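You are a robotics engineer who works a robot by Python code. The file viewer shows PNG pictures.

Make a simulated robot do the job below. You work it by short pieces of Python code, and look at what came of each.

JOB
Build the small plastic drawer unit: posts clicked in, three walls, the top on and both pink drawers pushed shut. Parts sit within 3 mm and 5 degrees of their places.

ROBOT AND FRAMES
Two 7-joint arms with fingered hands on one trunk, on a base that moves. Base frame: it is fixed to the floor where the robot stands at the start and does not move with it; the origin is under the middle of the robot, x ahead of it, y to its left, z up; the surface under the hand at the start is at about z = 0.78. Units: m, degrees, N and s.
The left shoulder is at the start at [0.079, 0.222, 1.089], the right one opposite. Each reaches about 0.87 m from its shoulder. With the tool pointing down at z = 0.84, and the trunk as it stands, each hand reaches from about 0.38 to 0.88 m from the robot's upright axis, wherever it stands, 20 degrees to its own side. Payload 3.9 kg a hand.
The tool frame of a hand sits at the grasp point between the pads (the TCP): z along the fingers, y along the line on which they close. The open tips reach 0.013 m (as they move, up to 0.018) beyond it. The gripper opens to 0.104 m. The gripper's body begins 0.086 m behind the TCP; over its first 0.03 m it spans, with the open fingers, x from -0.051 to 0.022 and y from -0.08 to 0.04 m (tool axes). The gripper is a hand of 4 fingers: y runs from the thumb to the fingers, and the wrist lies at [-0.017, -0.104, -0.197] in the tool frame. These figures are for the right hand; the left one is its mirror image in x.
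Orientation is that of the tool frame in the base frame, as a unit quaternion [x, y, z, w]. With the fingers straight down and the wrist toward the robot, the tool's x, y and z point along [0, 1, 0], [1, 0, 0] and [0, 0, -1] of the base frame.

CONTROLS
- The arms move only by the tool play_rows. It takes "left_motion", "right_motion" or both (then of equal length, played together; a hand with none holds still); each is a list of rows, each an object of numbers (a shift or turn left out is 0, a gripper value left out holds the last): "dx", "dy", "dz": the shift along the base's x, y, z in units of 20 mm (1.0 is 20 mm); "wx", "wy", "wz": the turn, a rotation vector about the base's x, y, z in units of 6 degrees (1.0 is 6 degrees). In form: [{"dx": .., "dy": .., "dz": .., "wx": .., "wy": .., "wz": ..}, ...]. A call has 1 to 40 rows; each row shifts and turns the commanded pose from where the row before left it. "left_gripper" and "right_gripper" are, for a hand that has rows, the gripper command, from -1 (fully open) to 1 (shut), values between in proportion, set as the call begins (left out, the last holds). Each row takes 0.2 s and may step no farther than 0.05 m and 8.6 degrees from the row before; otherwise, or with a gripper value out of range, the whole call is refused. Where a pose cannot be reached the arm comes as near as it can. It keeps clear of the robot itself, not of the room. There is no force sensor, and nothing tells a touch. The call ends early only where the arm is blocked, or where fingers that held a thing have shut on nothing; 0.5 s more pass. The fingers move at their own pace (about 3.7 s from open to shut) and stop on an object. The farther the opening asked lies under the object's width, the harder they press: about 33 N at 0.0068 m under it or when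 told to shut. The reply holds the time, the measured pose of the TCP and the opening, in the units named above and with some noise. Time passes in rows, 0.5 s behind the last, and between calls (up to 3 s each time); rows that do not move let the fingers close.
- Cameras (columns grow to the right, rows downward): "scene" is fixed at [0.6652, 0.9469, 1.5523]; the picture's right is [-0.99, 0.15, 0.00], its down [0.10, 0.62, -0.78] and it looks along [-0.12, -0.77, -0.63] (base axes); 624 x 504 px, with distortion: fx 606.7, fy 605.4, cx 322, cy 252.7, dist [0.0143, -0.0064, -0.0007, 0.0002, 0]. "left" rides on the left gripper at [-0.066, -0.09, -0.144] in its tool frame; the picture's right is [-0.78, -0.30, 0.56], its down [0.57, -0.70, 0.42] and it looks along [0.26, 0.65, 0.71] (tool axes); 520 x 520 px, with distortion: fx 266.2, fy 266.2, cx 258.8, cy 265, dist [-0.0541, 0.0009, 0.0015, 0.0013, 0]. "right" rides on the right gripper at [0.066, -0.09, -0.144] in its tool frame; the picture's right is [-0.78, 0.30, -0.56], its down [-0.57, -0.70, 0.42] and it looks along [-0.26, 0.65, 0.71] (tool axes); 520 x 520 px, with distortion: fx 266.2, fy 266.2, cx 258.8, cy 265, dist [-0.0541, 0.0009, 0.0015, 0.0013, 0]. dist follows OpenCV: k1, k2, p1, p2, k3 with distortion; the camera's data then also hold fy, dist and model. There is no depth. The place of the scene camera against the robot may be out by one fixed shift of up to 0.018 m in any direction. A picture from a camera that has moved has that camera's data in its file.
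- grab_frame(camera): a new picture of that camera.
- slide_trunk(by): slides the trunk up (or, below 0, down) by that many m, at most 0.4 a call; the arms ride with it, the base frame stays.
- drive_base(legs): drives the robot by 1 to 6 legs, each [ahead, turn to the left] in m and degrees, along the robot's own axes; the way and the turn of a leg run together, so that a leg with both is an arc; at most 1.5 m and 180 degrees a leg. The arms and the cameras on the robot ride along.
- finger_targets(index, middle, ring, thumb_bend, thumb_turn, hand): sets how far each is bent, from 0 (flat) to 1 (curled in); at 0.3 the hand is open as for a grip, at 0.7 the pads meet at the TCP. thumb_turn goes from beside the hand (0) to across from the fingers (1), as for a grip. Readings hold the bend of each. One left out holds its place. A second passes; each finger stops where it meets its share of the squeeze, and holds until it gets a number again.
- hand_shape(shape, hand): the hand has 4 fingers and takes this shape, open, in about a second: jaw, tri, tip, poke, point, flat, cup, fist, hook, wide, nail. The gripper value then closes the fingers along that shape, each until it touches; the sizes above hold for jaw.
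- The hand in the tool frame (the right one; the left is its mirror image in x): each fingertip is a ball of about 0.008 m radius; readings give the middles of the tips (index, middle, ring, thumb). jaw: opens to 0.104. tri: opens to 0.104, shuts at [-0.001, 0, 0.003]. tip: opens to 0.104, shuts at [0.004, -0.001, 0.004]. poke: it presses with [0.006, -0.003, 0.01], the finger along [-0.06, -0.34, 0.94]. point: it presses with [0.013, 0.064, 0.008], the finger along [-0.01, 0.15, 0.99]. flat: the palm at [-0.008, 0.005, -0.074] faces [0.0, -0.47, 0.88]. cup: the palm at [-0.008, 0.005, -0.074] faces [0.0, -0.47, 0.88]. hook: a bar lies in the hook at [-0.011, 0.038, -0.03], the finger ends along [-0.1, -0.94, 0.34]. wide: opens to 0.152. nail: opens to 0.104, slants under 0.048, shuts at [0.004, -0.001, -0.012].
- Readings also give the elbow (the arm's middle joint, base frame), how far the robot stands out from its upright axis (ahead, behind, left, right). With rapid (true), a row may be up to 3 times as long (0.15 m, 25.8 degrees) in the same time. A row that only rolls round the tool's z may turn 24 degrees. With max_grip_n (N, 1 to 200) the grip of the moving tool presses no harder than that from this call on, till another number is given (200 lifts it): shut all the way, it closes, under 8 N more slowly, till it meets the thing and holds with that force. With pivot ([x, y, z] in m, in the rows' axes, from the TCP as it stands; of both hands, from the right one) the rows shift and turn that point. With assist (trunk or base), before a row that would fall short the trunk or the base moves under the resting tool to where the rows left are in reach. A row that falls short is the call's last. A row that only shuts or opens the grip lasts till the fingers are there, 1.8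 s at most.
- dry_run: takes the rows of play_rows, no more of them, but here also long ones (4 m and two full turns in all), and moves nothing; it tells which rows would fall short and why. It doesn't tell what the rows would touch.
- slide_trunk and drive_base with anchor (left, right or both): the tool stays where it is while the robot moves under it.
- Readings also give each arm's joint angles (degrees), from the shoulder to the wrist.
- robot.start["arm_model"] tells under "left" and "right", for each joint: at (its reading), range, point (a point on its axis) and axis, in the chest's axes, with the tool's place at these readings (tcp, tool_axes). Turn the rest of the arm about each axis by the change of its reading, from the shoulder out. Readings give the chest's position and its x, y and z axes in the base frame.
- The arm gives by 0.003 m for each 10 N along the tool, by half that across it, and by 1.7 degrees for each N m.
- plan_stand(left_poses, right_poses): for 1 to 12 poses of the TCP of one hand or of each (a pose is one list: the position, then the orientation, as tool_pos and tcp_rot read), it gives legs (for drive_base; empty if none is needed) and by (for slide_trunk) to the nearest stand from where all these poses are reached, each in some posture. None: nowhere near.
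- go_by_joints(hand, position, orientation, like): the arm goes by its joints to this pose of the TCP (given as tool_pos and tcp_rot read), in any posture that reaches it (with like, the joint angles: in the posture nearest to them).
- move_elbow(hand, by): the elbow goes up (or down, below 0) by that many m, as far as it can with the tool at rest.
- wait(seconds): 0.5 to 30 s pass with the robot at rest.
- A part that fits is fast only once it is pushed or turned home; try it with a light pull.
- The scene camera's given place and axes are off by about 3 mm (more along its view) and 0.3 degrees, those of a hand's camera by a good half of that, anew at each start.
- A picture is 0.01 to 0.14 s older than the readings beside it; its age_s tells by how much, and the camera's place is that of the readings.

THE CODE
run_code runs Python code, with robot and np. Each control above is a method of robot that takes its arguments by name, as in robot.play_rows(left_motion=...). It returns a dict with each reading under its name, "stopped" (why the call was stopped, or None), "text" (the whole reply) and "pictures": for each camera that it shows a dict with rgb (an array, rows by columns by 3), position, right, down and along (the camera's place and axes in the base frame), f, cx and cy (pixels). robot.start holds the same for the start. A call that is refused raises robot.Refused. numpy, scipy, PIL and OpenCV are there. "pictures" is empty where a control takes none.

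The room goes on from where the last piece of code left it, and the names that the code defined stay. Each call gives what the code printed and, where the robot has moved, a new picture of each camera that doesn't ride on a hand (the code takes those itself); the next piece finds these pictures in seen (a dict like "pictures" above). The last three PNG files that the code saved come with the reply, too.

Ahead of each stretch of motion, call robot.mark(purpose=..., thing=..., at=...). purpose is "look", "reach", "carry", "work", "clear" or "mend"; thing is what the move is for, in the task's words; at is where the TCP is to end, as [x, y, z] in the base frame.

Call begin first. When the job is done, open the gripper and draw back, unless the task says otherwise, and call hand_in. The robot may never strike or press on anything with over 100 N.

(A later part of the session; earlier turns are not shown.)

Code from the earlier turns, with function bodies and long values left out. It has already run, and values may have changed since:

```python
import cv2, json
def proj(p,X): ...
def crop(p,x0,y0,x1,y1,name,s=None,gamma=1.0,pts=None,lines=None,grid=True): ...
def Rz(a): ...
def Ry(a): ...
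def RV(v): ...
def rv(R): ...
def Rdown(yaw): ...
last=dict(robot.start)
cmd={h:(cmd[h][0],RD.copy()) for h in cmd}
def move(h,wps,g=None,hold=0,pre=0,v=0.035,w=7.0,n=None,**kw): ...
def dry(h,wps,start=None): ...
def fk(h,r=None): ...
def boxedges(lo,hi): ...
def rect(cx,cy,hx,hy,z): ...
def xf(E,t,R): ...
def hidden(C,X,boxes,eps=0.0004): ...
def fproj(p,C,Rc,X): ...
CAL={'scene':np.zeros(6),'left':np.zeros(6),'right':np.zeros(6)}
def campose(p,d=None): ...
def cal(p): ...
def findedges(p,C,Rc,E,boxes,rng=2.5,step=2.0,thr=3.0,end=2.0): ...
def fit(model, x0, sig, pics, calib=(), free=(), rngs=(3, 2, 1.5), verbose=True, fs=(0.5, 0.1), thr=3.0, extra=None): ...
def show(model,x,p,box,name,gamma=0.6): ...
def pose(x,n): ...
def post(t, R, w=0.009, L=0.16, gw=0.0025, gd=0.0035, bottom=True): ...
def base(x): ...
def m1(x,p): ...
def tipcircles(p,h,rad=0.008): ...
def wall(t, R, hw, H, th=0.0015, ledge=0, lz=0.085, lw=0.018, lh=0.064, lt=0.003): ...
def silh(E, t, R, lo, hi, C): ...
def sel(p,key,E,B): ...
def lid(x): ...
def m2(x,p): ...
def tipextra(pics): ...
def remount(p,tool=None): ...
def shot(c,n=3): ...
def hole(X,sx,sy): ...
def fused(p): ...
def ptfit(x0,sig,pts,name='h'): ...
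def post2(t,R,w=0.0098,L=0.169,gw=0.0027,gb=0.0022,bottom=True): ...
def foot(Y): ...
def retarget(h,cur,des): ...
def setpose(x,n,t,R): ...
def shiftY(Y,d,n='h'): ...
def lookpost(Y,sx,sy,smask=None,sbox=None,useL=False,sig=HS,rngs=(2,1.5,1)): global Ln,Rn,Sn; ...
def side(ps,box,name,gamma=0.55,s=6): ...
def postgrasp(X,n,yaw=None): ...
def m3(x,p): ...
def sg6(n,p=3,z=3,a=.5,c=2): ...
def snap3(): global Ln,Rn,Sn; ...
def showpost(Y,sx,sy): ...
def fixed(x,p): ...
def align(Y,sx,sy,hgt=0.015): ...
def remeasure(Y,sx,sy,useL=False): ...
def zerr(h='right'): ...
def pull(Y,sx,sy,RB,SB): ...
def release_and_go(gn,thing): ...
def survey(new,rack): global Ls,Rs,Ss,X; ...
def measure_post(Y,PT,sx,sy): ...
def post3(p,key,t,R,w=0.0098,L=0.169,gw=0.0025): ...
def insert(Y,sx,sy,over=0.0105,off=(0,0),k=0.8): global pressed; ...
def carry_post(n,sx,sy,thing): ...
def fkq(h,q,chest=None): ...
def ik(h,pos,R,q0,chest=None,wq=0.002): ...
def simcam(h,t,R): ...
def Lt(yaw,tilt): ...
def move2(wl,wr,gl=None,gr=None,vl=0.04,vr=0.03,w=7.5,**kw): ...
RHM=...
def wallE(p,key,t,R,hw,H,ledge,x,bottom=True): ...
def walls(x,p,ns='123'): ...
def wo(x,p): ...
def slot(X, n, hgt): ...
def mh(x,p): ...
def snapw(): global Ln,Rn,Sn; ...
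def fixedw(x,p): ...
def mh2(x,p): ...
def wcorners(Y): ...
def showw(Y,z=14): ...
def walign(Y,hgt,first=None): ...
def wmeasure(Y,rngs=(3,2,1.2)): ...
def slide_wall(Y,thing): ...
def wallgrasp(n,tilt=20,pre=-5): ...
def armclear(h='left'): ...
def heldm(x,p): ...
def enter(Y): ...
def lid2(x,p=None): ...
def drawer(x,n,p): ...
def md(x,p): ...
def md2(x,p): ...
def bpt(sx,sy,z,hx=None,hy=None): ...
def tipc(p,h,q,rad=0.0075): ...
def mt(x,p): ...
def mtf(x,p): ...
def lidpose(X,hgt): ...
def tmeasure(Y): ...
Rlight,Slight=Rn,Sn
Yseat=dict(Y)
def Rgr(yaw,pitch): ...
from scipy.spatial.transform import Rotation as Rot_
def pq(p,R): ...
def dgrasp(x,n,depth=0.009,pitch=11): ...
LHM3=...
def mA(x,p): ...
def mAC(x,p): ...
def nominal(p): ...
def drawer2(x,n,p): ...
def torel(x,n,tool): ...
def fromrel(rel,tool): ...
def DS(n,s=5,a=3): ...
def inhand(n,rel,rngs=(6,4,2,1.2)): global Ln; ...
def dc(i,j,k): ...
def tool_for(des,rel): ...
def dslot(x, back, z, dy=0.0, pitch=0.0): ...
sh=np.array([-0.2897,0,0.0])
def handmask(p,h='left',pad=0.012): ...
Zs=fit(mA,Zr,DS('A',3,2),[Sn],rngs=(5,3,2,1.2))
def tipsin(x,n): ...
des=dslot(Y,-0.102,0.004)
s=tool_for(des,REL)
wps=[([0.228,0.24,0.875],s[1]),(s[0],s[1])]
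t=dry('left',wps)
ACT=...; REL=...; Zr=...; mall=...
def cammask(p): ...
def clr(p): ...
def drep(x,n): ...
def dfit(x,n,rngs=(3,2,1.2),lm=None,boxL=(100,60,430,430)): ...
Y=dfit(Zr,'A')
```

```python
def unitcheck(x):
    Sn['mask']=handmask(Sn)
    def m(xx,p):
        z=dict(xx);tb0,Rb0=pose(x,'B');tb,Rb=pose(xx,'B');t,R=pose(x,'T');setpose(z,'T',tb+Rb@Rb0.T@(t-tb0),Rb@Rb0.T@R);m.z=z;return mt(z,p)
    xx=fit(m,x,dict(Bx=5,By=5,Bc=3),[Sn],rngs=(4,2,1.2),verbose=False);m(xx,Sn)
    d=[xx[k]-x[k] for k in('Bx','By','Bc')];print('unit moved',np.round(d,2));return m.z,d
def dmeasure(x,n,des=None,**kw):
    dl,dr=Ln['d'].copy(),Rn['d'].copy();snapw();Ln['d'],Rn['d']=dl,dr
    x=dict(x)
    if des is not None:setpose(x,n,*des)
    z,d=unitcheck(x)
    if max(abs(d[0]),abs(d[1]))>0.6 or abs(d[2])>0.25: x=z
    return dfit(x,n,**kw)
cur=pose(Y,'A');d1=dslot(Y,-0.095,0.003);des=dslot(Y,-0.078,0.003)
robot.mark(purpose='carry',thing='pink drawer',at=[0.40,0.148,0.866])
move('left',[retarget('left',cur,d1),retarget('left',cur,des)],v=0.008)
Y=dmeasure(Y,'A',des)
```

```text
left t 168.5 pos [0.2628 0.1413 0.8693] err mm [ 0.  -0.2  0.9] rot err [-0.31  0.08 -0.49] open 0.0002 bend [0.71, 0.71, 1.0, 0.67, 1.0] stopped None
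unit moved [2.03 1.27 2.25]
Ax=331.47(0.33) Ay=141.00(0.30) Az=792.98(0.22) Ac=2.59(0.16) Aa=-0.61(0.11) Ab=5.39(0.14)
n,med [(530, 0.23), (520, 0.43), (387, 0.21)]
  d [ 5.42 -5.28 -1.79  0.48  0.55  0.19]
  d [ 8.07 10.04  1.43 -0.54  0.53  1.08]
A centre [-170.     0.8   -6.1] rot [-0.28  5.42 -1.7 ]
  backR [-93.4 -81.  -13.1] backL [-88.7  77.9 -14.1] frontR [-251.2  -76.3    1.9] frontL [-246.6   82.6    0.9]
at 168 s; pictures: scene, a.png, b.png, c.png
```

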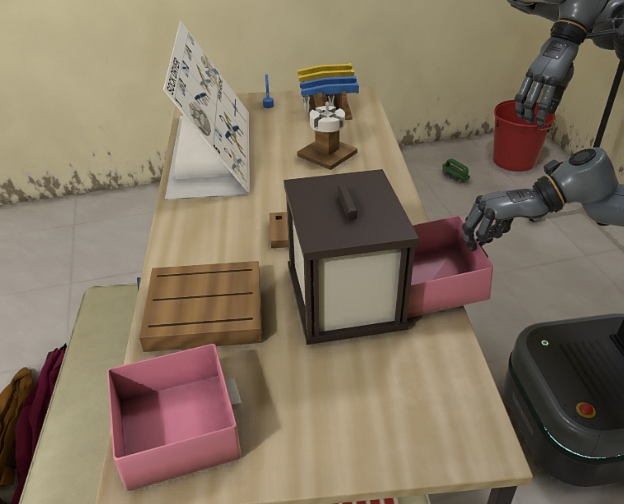

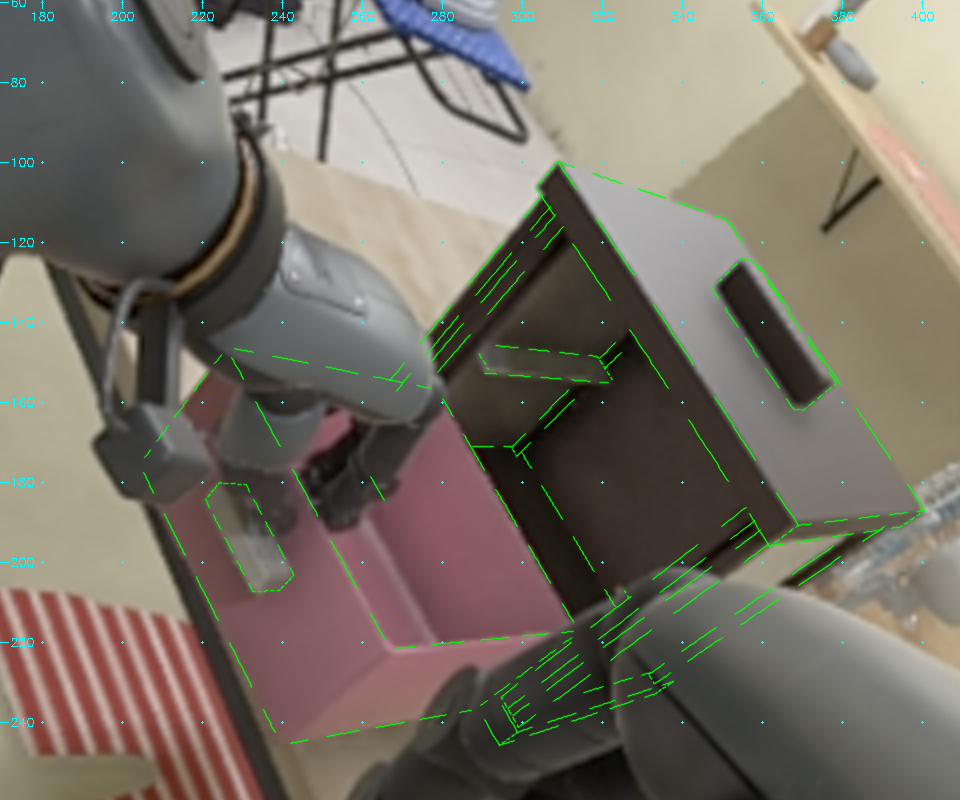

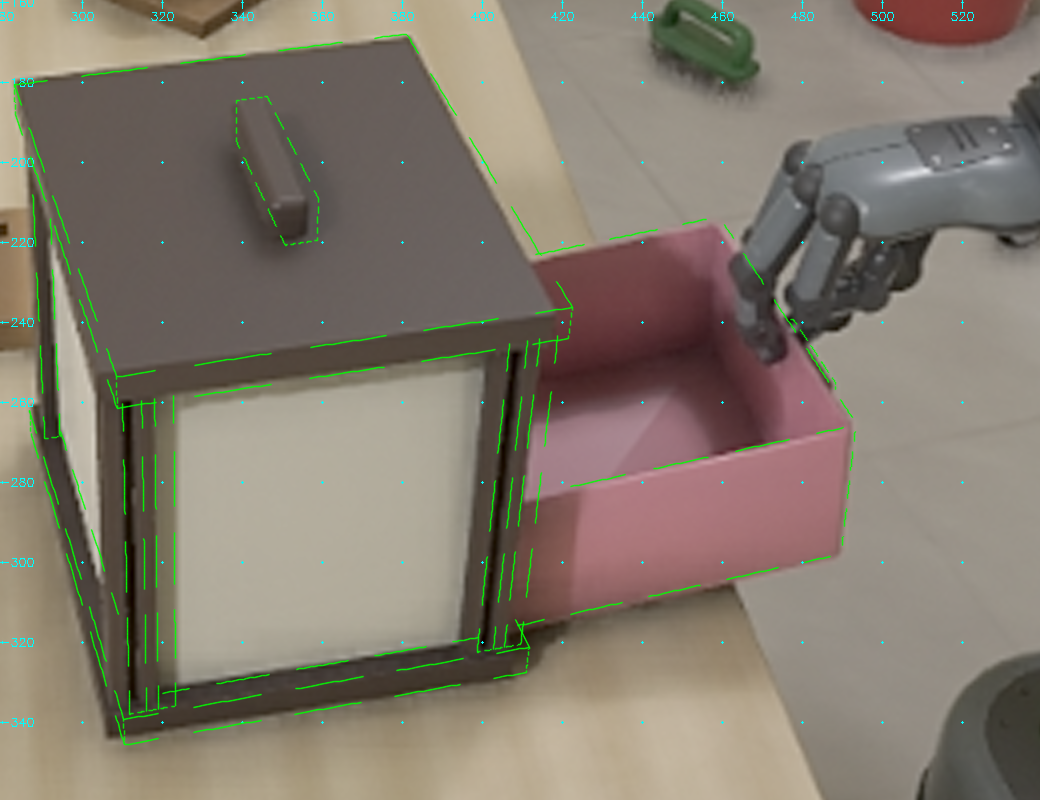

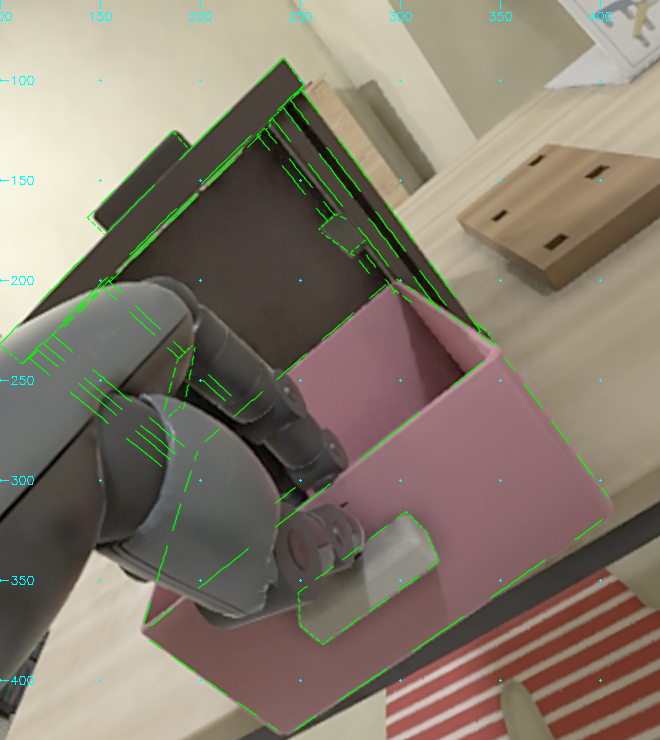

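```python
Ypre=dict(Y);setpose(Ypre,'B',*pose(Yseat,'B'));setpose(Ypre,'T',*pose(Yseat,'T'))
def moveunit(x,dx,dy,dc_):
    z=dict(x);z['Bx']+=dx;z['By']+=dy;z['Bc']+=dc_
    tb0,Rb0=pose(x,'B');tb,Rb=pose(z,'B');t,R=pose(x,'T');setpose(z,'T',tb+Rb@Rb0.T@(t-tb0),Rb@Rb0.T@R);return z
Z=moveunit(Ypre,6,0,0);Z,d=unitcheck(Z);print([round(Z[k],2) for k in('Bx','By','Bc')])
Ln['d']=np.array([-1.3,-2.68,0.63,0.13,-0.18,-0.24]);Rn['d']=np.array([1.78,1.14,3.05,0.06,0.04,0.01])
Z=dfit(Z,'A',rngs=(4,3,2,1.2))
print(last['left_fingertips'])
x=fit(mA,Z,DS('A'),[nominal(Ln)],rngs=(4,2,1.2));tipsin(x,'A');r=torel(x,'A',Ln['tool']);print('rel',np.round(r[0]*1000,1),np.round(rv(Rdown(0)@r[1]),2))
crop(Rlight,115,140,250,290,'a',gamma=0.45)
```

```text
unit moved [-0.58  0.56  0.04]
[np.float64(504.44), np.float64(152.18), np.float64(2.08)]
Ax=332.38(0.25) Ay=144.46(0.18) Az=794.02(0.14) Ac=1.67(0.09) Aa=-0.33(0.09) Ab=6.20(0.08)
n,med [(584, 0.24), (854, 0.21), (405, 0.14)]
  d [-1.75 -3.35  0.61  0.13 -0.25 -0.33]
  d [ 1.04 -0.51  1.78  0.21  0.   -0.06]
A centre [-172.2   -1.5   -5.1] rot [-0.13  6.21 -0.4 ]
  backR [-93.9 -81.5 -13.5] backL [-92.8  77.4 -13.9] frontR [-251.6  -80.4    3.7] frontL [-250.5   78.6    3.3]
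[[-0.0064, 0.006, 0.0043], [0.0114, 0.0036, 0.0034], [0.0306, -0.0039, -0.0641], [-0.0003, -0.0078, 0.0013]]
Ax=330.60(0.14) Ay=144.01(0.15) Az=794.70(0.11) Ac=1.49(0.09) Aa=-0.73(0.09) Ab=6.10(0.07)
n,med [(215, 0.25)]
tips in drawer [[-69.8, -9.1, 66.0], [-70.8, 8.9, 66.3], [-82.8, -1.7, 62.4]]
rel [ 6.1 35.3 95.4] [-0.82 28.19  5.16]
at 168 s; pictures: b.png, c.png, a.png
```

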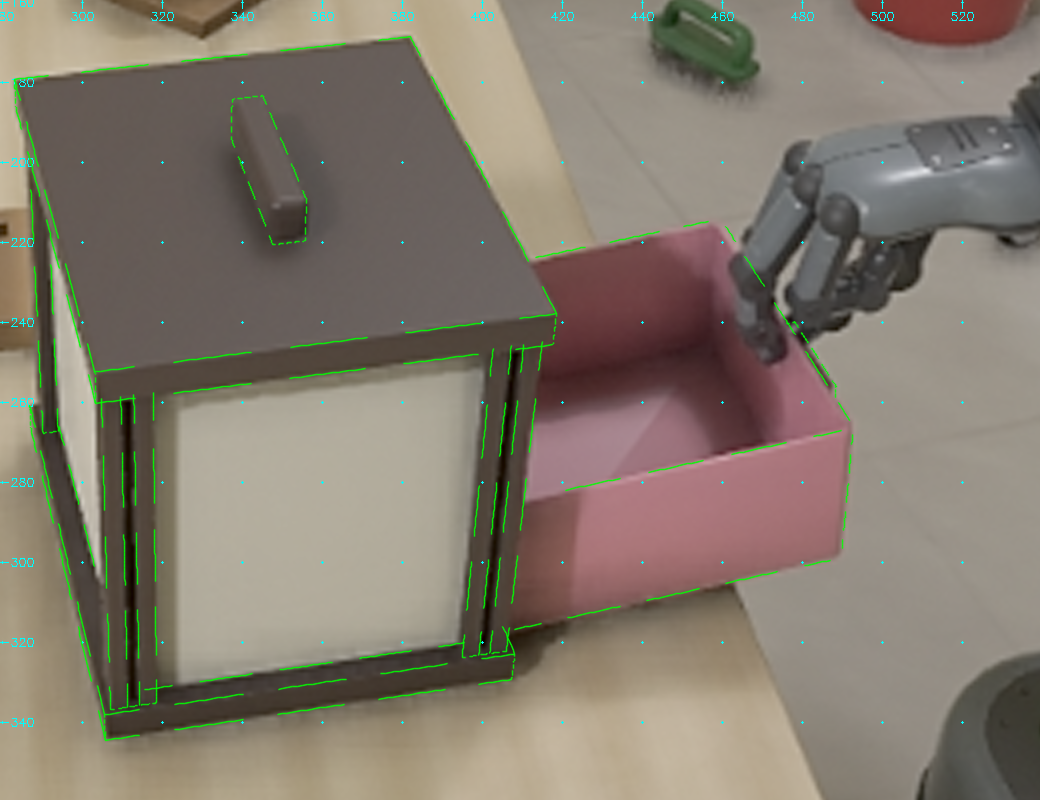

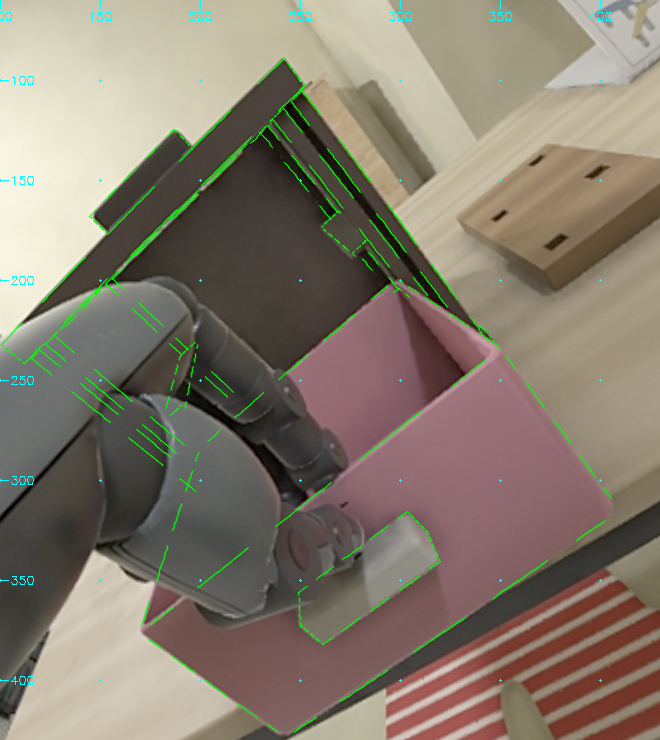

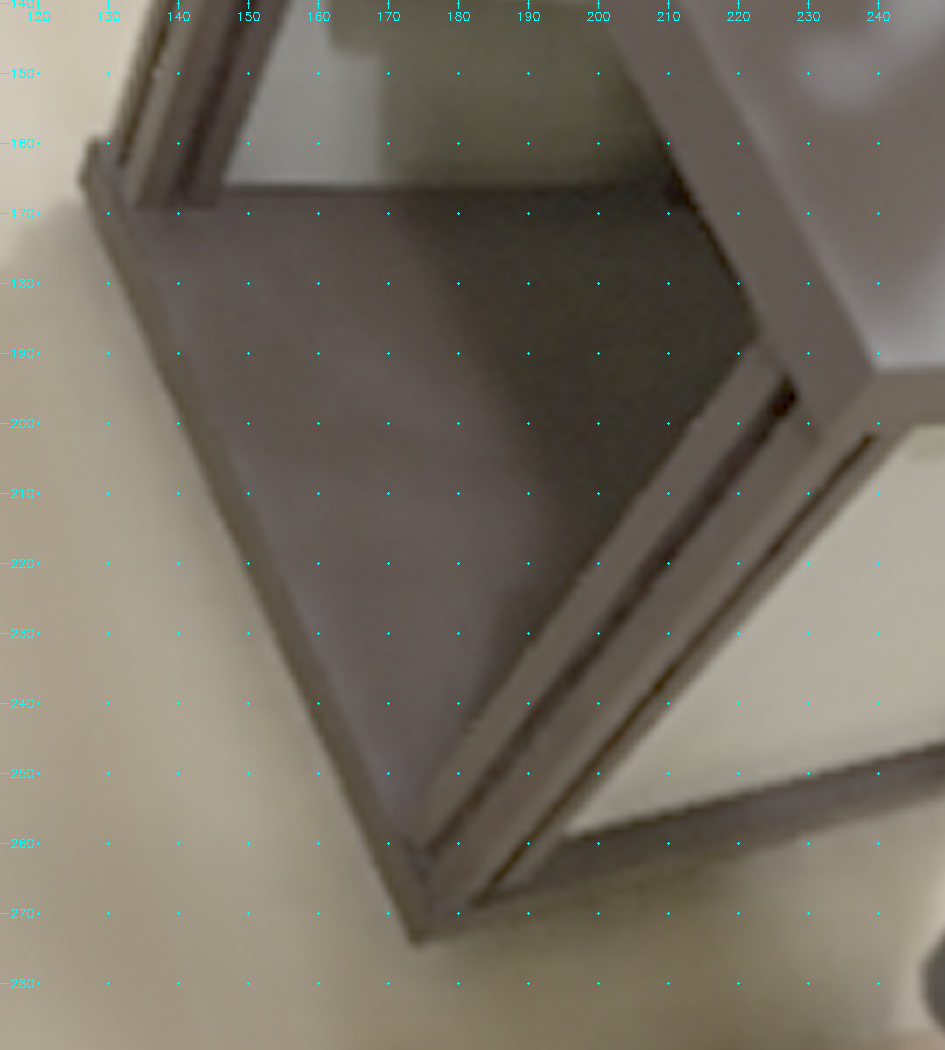

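```python
Y=Z
p,R=cmd['left']
tgt=p+[-0.010,0,0.010]
robot.mark(purpose='mend',thing='pink drawer',at=[float(v) for v in tgt])
move('left',[(p+[-0.009,0,0.001],R),(tgt,Rz(2)@Ry(-2)@Rz(-2)@R)],v=0.007,w=2)
snapw_d=(Ln['d'].copy(),Rn['d'].copy())
r2=(0.5*(r[0]+REL[0]),RV(0.5*rv(r[1]@REL[1].T))@REL[1])
REL,Zr=inhand('A',r2,rngs=(7,5,3,2,1.2));tipsin(Zr,'A')
Ln['d'],Rn['d']=snapw_d
unitcheck(Y)
Y=dfit(Zr,'A')
```

```text
left t 169.7 pos [0.2543 0.142  0.8798] err mm [1.5 0.5 1.4] rot err [-0.54 -0.16 -0.38] open 0.0001 bend [0.7, 0.71, 1.0, 0.68, 1.0] stopped None
Ax=329.20(0.14) Ay=145.17(0.15) Az=810.35(0.12) Ac=1.78(0.09) Aa=-0.84(0.10) Ab=1.25(0.07)
n,med [(218, 0.29)]
rel [ 6.7 39.5 93.6] [-0.77 25.69  5.48]
tips in drawer [[-69.9, -9.1, 65.5], [-70.9, 8.8, 65.9], [-83.1, -1.7, 62.5]]
unit moved [ 0.25 -0.03 -0.02]
Ax=332.31(0.25) Ay=146.70(0.18) Az=809.01(0.13) Ac=2.03(0.09) Aa=0.24(0.09) Ab=0.71(0.08)
n,med [(526, 0.2), (853, 0.23), (461, 0.21)]
  d [-0.51 -1.64  1.26 -0.1  -0.05 -0.19]
  d [ 3.05  0.38  3.32  0.03  0.06 -0.  ]
A centre [-172.2    0.8    9.9] rot [ 0.26  0.7  -0.05]
  backR [-93.  -78.8   8.6] backL [-92.8  80.2   9.3] frontR [-251.6  -78.7   10.5] frontL [-251.4   80.3   11.2]
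at 170 s; pictures: scene, a.png, b.png, c.png
```

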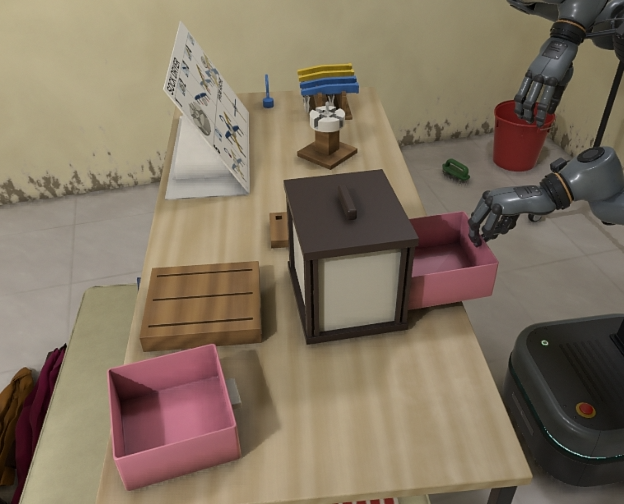

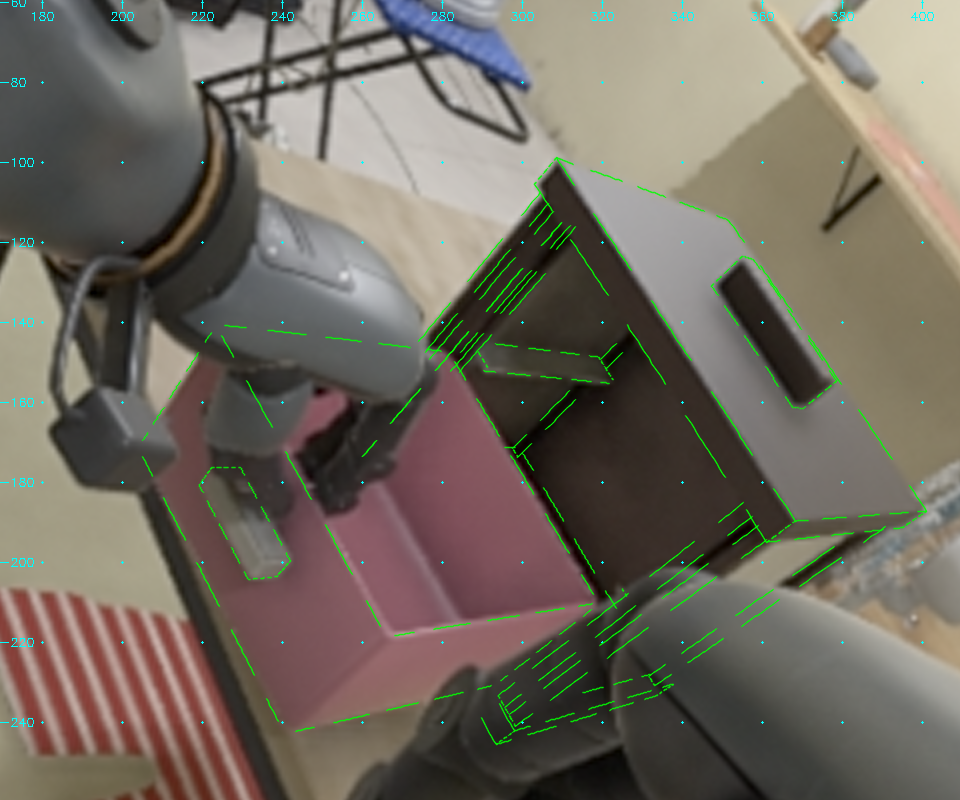

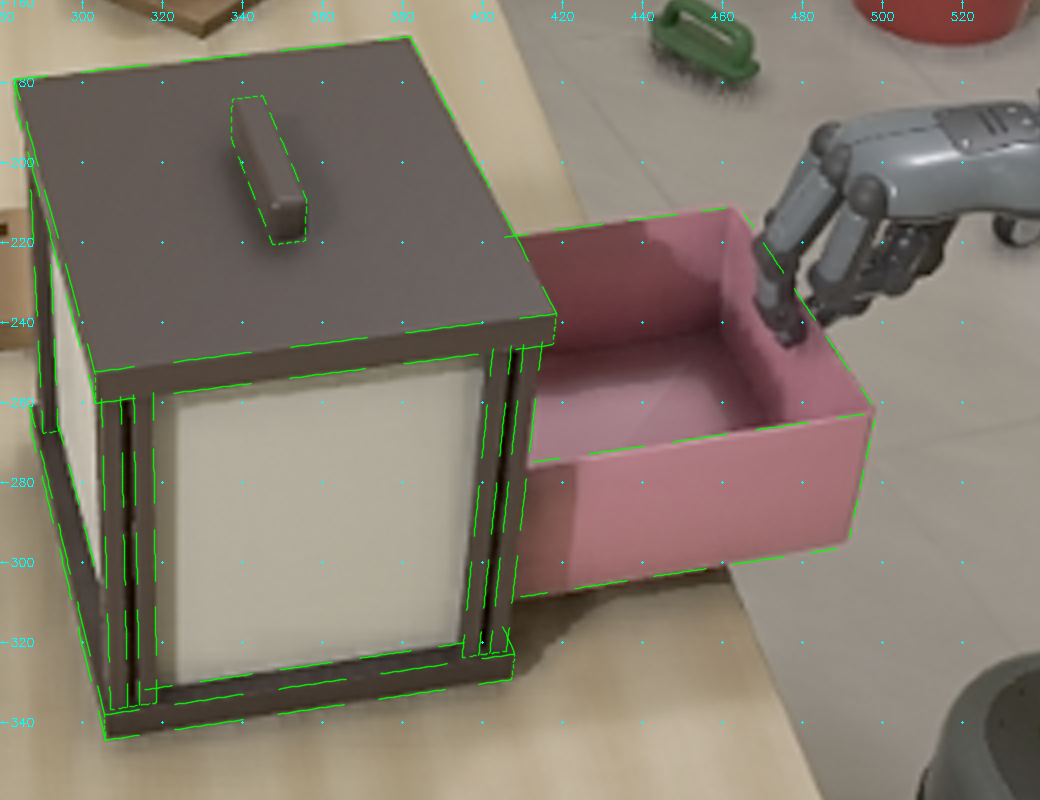

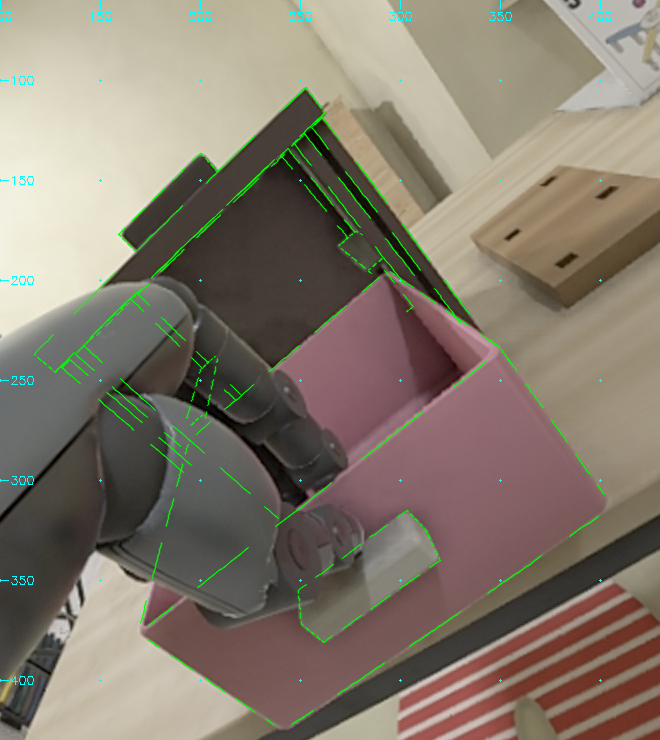

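```python
cur=pose(Y,'A');d1=dslot(Y,-0.080,0.009,0.0002,0.7);des=dslot(Y,-0.076,-0.001,0.0002,1.5)
robot.mark(purpose='carry',thing='pink drawer',at=[0.40,0.148,0.866])
move('left',[retarget('left',cur,d1),retarget('left',cur,des)],v=0.006)
Y=dmeasure(Y,'A',dslot(Y,-0.076,0.001,0.0002,0.7))
```

```text
left t 171.3 pos [0.2728 0.1417 0.8696] err mm [ 2.1 -0.1 -1.1] rot err [-0.17 -0.19 -0.33] open 0.0006 bend [0.7, 0.71, 1.0, 0.68, 1.0] stopped None
unit moved [ 0.26 -0.03 -0.02]
Ax=350.17(0.23) Ay=147.67(0.16) Az=801.83(0.13) Ac=2.24(0.09) Aa=0.55(0.09) Ab=0.14(0.08)
n,med [(543, 0.17), (840, 0.22), (440, 0.21)]
  d [-1.26 -2.84  0.03 -0.21 -0.01 -0.18]
  d [ 2.94 -0.07  2.29  0.24  0.12 -0.07]
A centre [-154.3    1.1    2.7] rot [0.55 0.12 0.16]
  backR [-74.8 -78.2   1.8] backL [-75.2  80.8   3.3] frontR [-233.4  -78.6    2.1] frontL [-233.9   80.4    3.7]
at 171 s; pictures: scene, a.png, b.png, c.png
```

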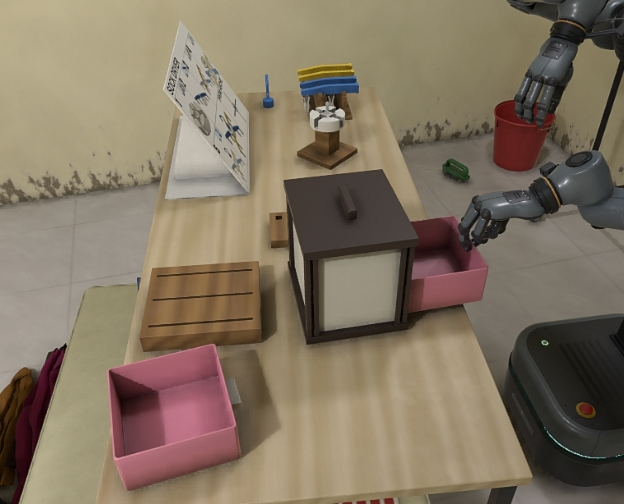

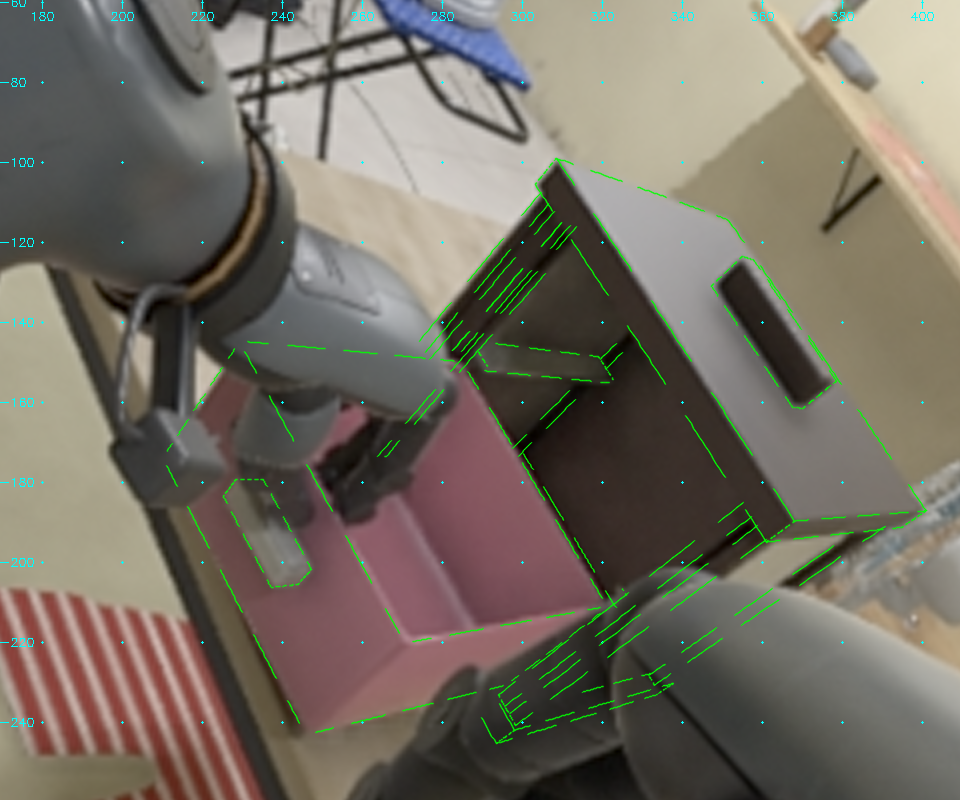

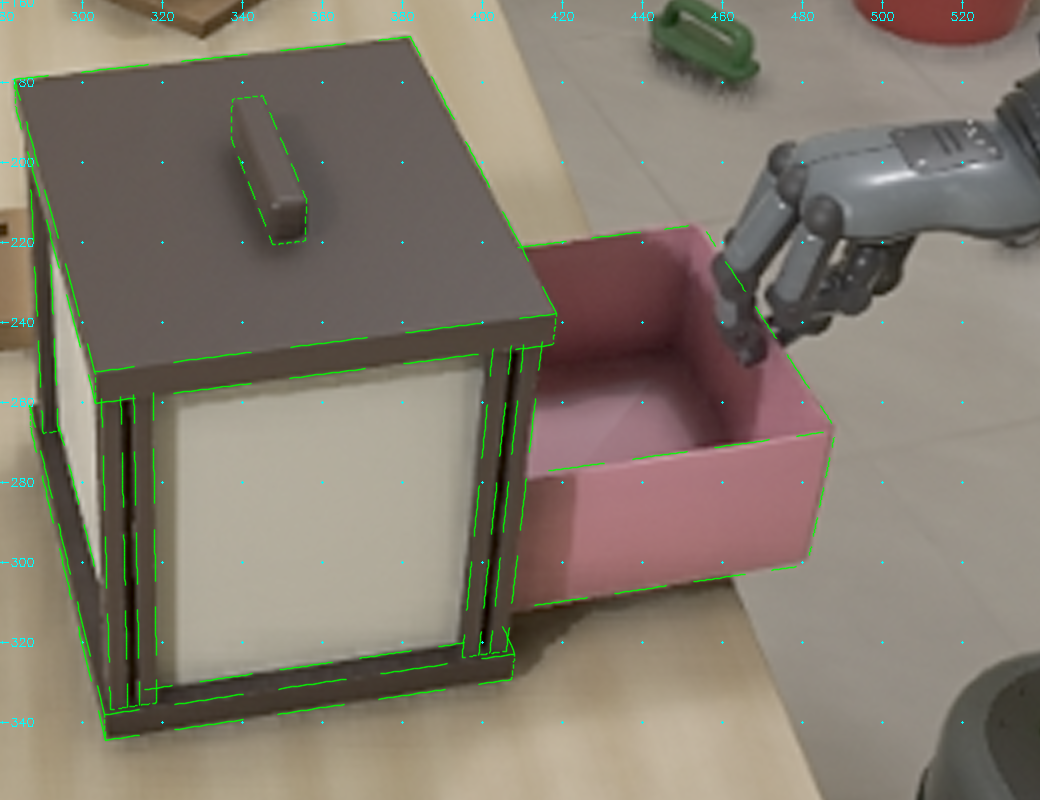

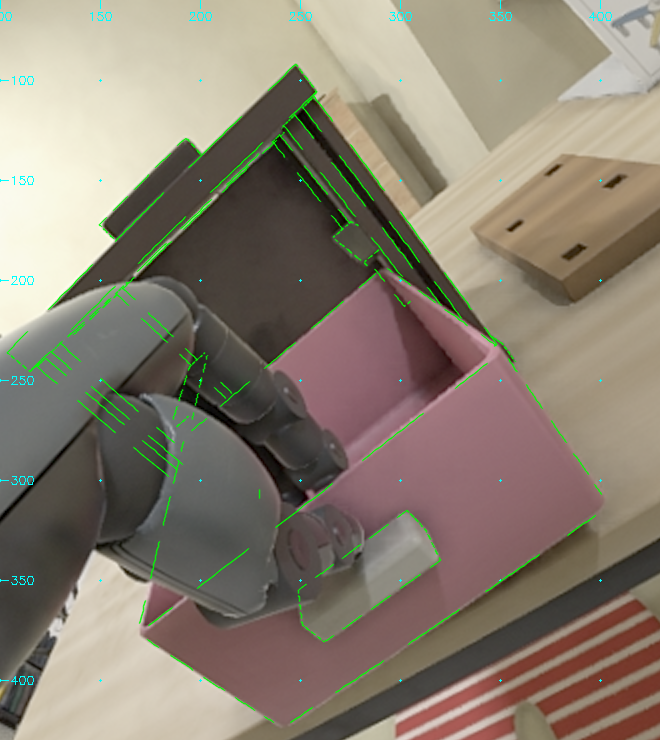

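```python
ux,uy=pose(Y,'B')[1][:,0],pose(Y,'B')[1][:,1]
move('left',[(cmd['left'][0]+0.018*ux-0.0007*uy,None)],v=0.007)
Y=dmeasure(Y,'A',dslot(Y,-0.057,0.0025,0.0004,0.1))
```

```text
left t 173.0 pos [0.2899 0.1426 0.87  ] err mm [ 1.2  0.8 -0.7] rot err [-0.09 -0.12 -0.31] open 0.0007 bend [0.71, 0.71, 1.0, 0.68, 1.0] stopped None
unit moved [ 0.26 -0.03 -0.02]
Ax=367.72(0.24) Ay=146.94(0.16) Az=801.67(0.13) Ac=1.94(0.09) Aa=0.43(0.09) Ab=0.10(0.08)
n,med [(549, 0.2), (829, 0.21), (399, 0.18)]
  d [-1.5  -2.92  0.18  0.06 -0.05 -0.22]
  d [ 3.4   0.02  2.8   0.23  0.14 -0.05]
A centre [-136.8   -0.3    2.6] rot [ 0.43  0.08 -0.14]
  backR [-57.7 -80.    1.9] backL [-57.3  79.    3.1] frontR [-216.3  -79.6    2.1] frontL [-215.9   79.4    3.3]
at 173 s; pictures: scene, a.png, b.png, c.png
```

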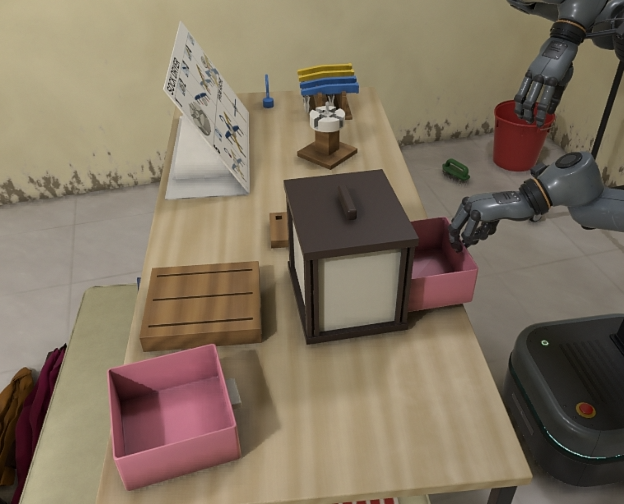

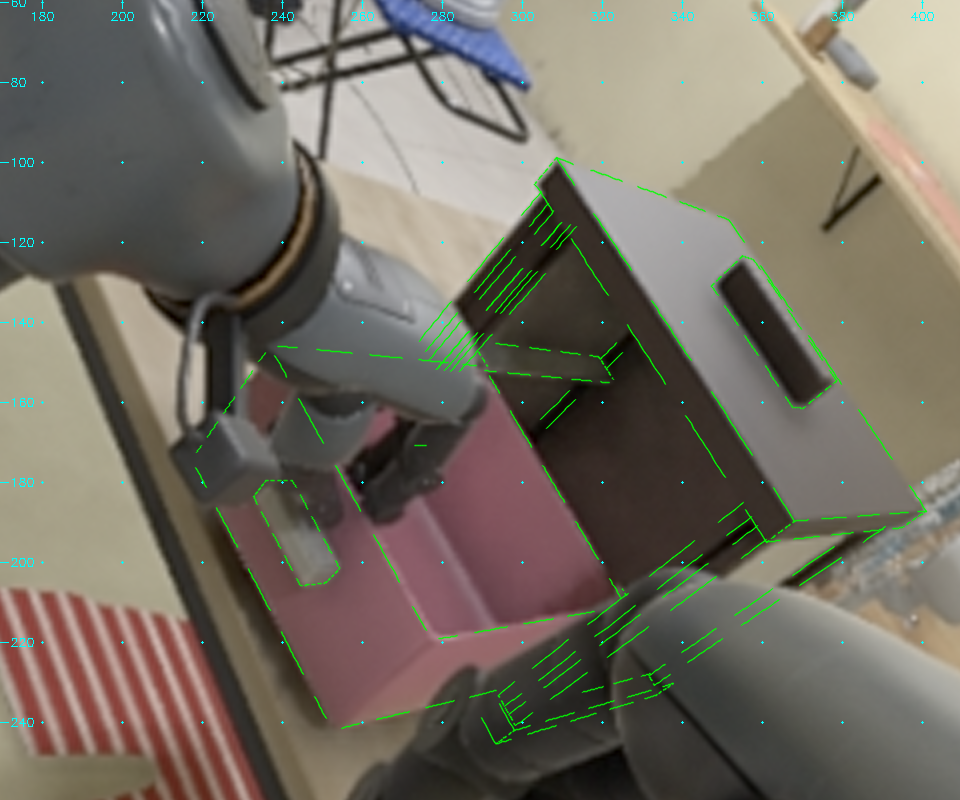

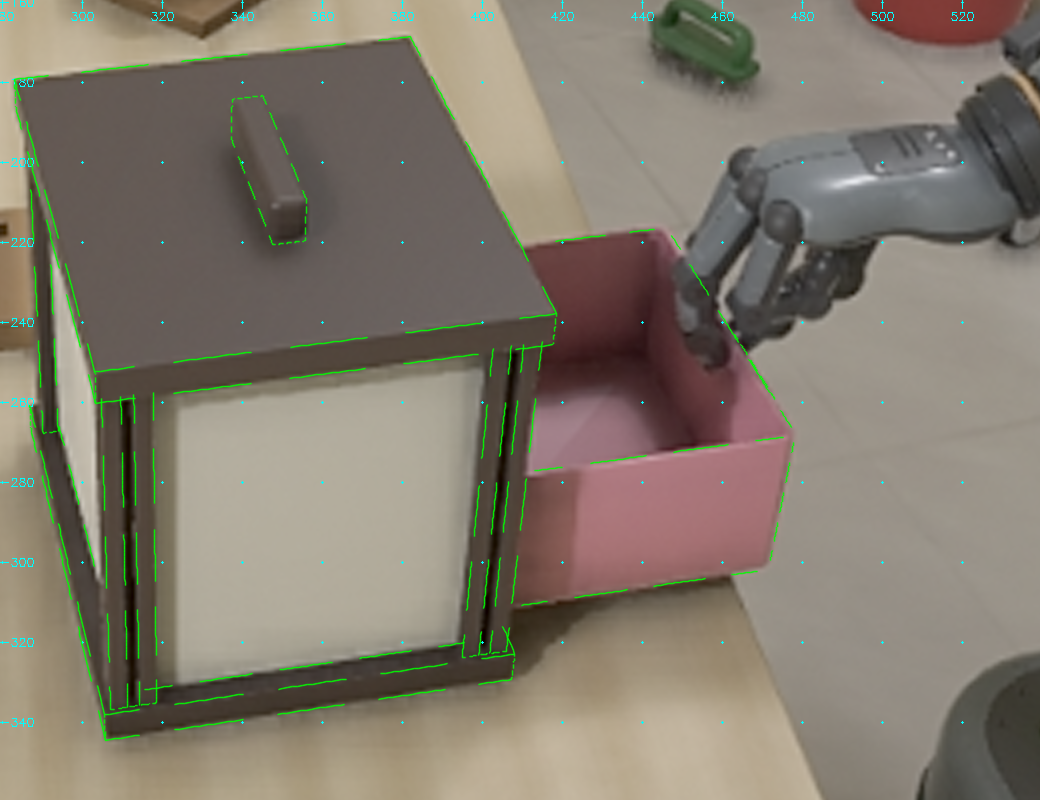

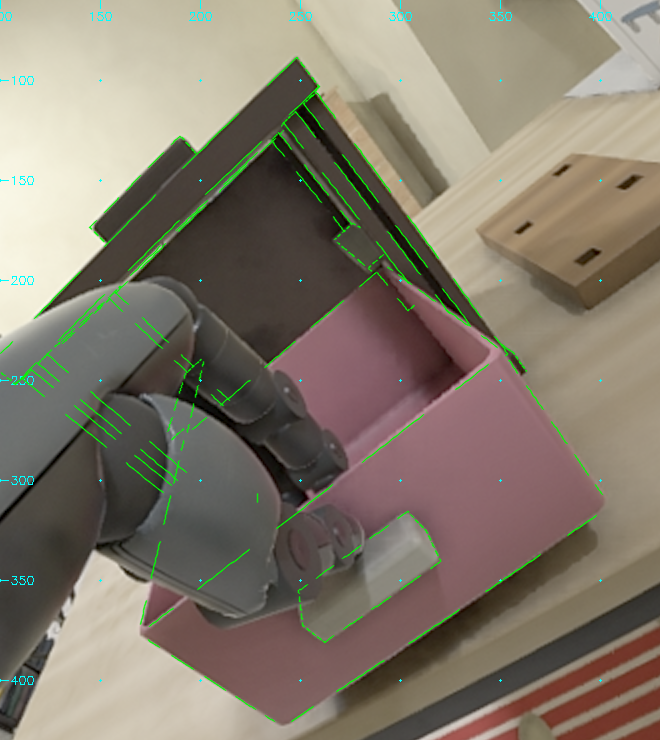

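```python
from scipy.optimize import least_squares
def onplane_tool(p,uv,xt):
    t,R=fk('left');q=cal(p)
    s=least_squares(lambda v:proj(q,(t+R@np.array([xt,v[0],v[1]]))[None])[0]-uv,[0,0]);l=np.array([xt,*s.x]);return np.round(l*1000,1),np.round(R@l*1000,1)
crop(Sn,435,180,535,265,'a',gamma=0.6,pts=fk('left')[0]+np.array(last['left_fingertips'])@fk('left')[1].T)
for nm,uv,xt in [('idxMCP',(464,198.5),-0.012),('midMCP',(466.5,205),0.011),('ringMCP',(476,214),0.035),('midPIP',(453,233),0.011),('midDIP',(455,246),0.011),('back',(486,197),0.008),('back2',(500,196),0.008)]:
    print(nm,*onplane_tool(Sn,np.array(uv),xt))
print(rv(cmd['left'][1]@Rdown(0).T),cmd['left'][0])
```

```text
idxMCP [-12.   38.1 -82.4] [  1.2 -13.6  90.6]
midMCP [ 11.   41.2 -83. ] [ 5.1  9.2 92.7]
ringMCP [ 35.   31.1 -84.1] [-3.2 33.8 90. ]
midPIP [ 11.   32.7 -23.6] [21.1  9.2 34.9]
midDIP [11.  14.1  0.4] [13.7 10.1  5.5]
back [   8.    15.7 -107.1] [-28.1   8.  104.5]
back2 [   8.    -6.5 -117.1] [-52.4   9.4 104.8]
[  0.5539 -23.4619  -3.1387] [0.2887 0.1418 0.8707]
at 173 s; pictures: a.png
```

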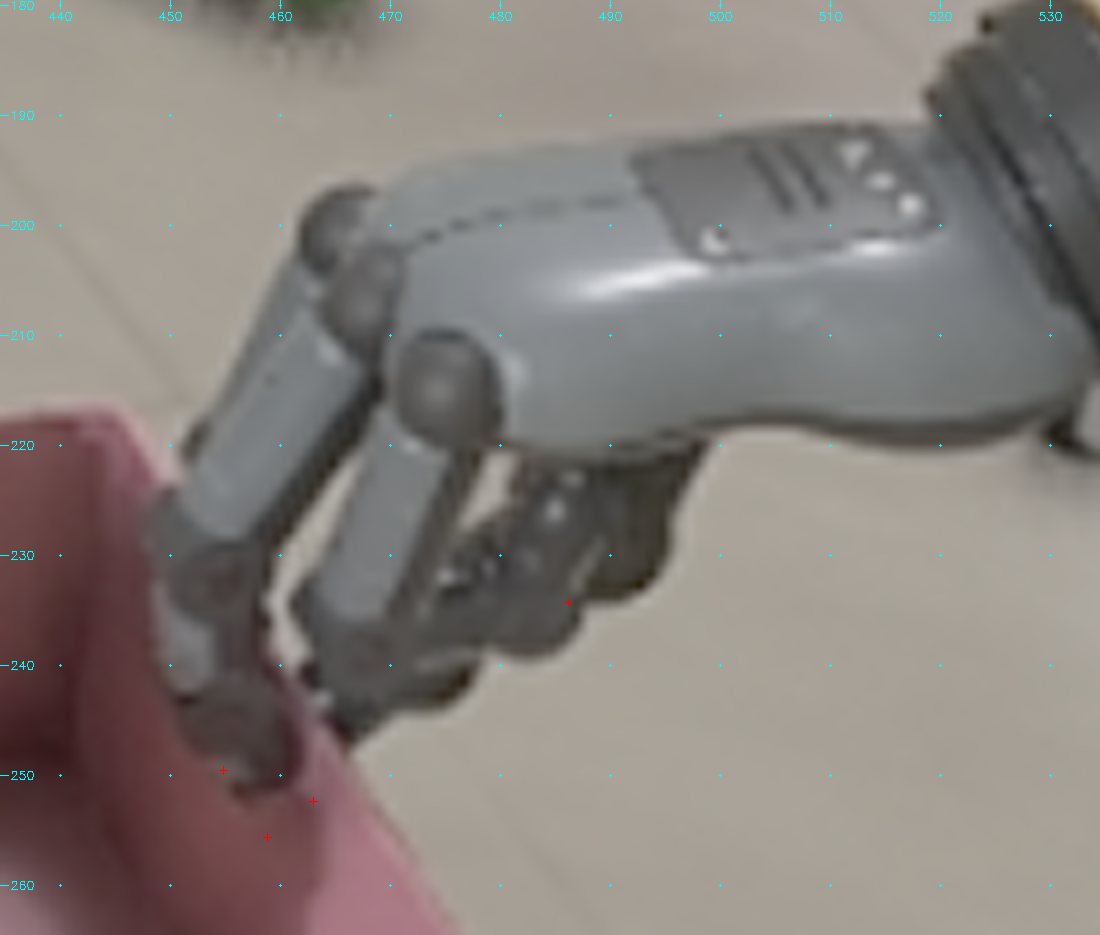

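```python
tgt=cmd['left'][0]+0.107*ux+0.0002*uy
t=dry('left',[(tgt,cmd['left'][1])]);print(t[:40])
robot.mark(purpose='work',thing='pink drawer',at=[float(v) for v in tgt])
move('left',[(tgt,None)],v=0.016)
Y=dmeasure(Y,'A',dslot(Y,0.0495,0.0025,0.0,0.1),boxL=(100,0,430,430))
print(last['left_joint angles'],last['left_fingertips'])
```

```text
every row is in reach
left fingertips at
left t 175.2 pos [0.3973 0.1465 0.8695] err mm [ 1.7  0.6 -1.2] rot err [-0.13 -0.03 -0.49] open 0.0007 bend [0.71, 0.71, 1.0, 0.68, 1.0] stopped None
unit moved [ 0.25 -0.05 -0.  ]
Ax=473.35(0.15) Ay=150.47(0.16) Az=801.82(0.13) Ac=1.88(0.11) Aa=-0.06(0.09) Ab=0.47(0.07)
n,med [(646, 0.17), (680, 0.24), (298, 0.17)]
  d [-1.41 -1.2  -0.9  -0.02 -0.08 -0.25]
  d [ 0.59 -0.9  -0.02  0.28 -0.02  0.02]
A centre [-31.1  -0.6   2.7] rot [-0.05  0.48 -0.2 ]
  backR [ 47.9 -80.4   2.1] backL [48.4 78.6  2. ] frontR [-110.7  -79.8    3.4] frontL [-110.2   79.2    3.3]
[71.1, 65.8, -88.7, 108.1, 12.9, -49.5, 95.2] [[-0.0064, 0.006, 0.0043], [0.0114, 0.0036, 0.0034], [0.0306, -0.0039, -0.0641], [-0.0003, -0.0078, 0.0013]]
at 175 s; pictures: scene, a.png, b.png, c.png
```

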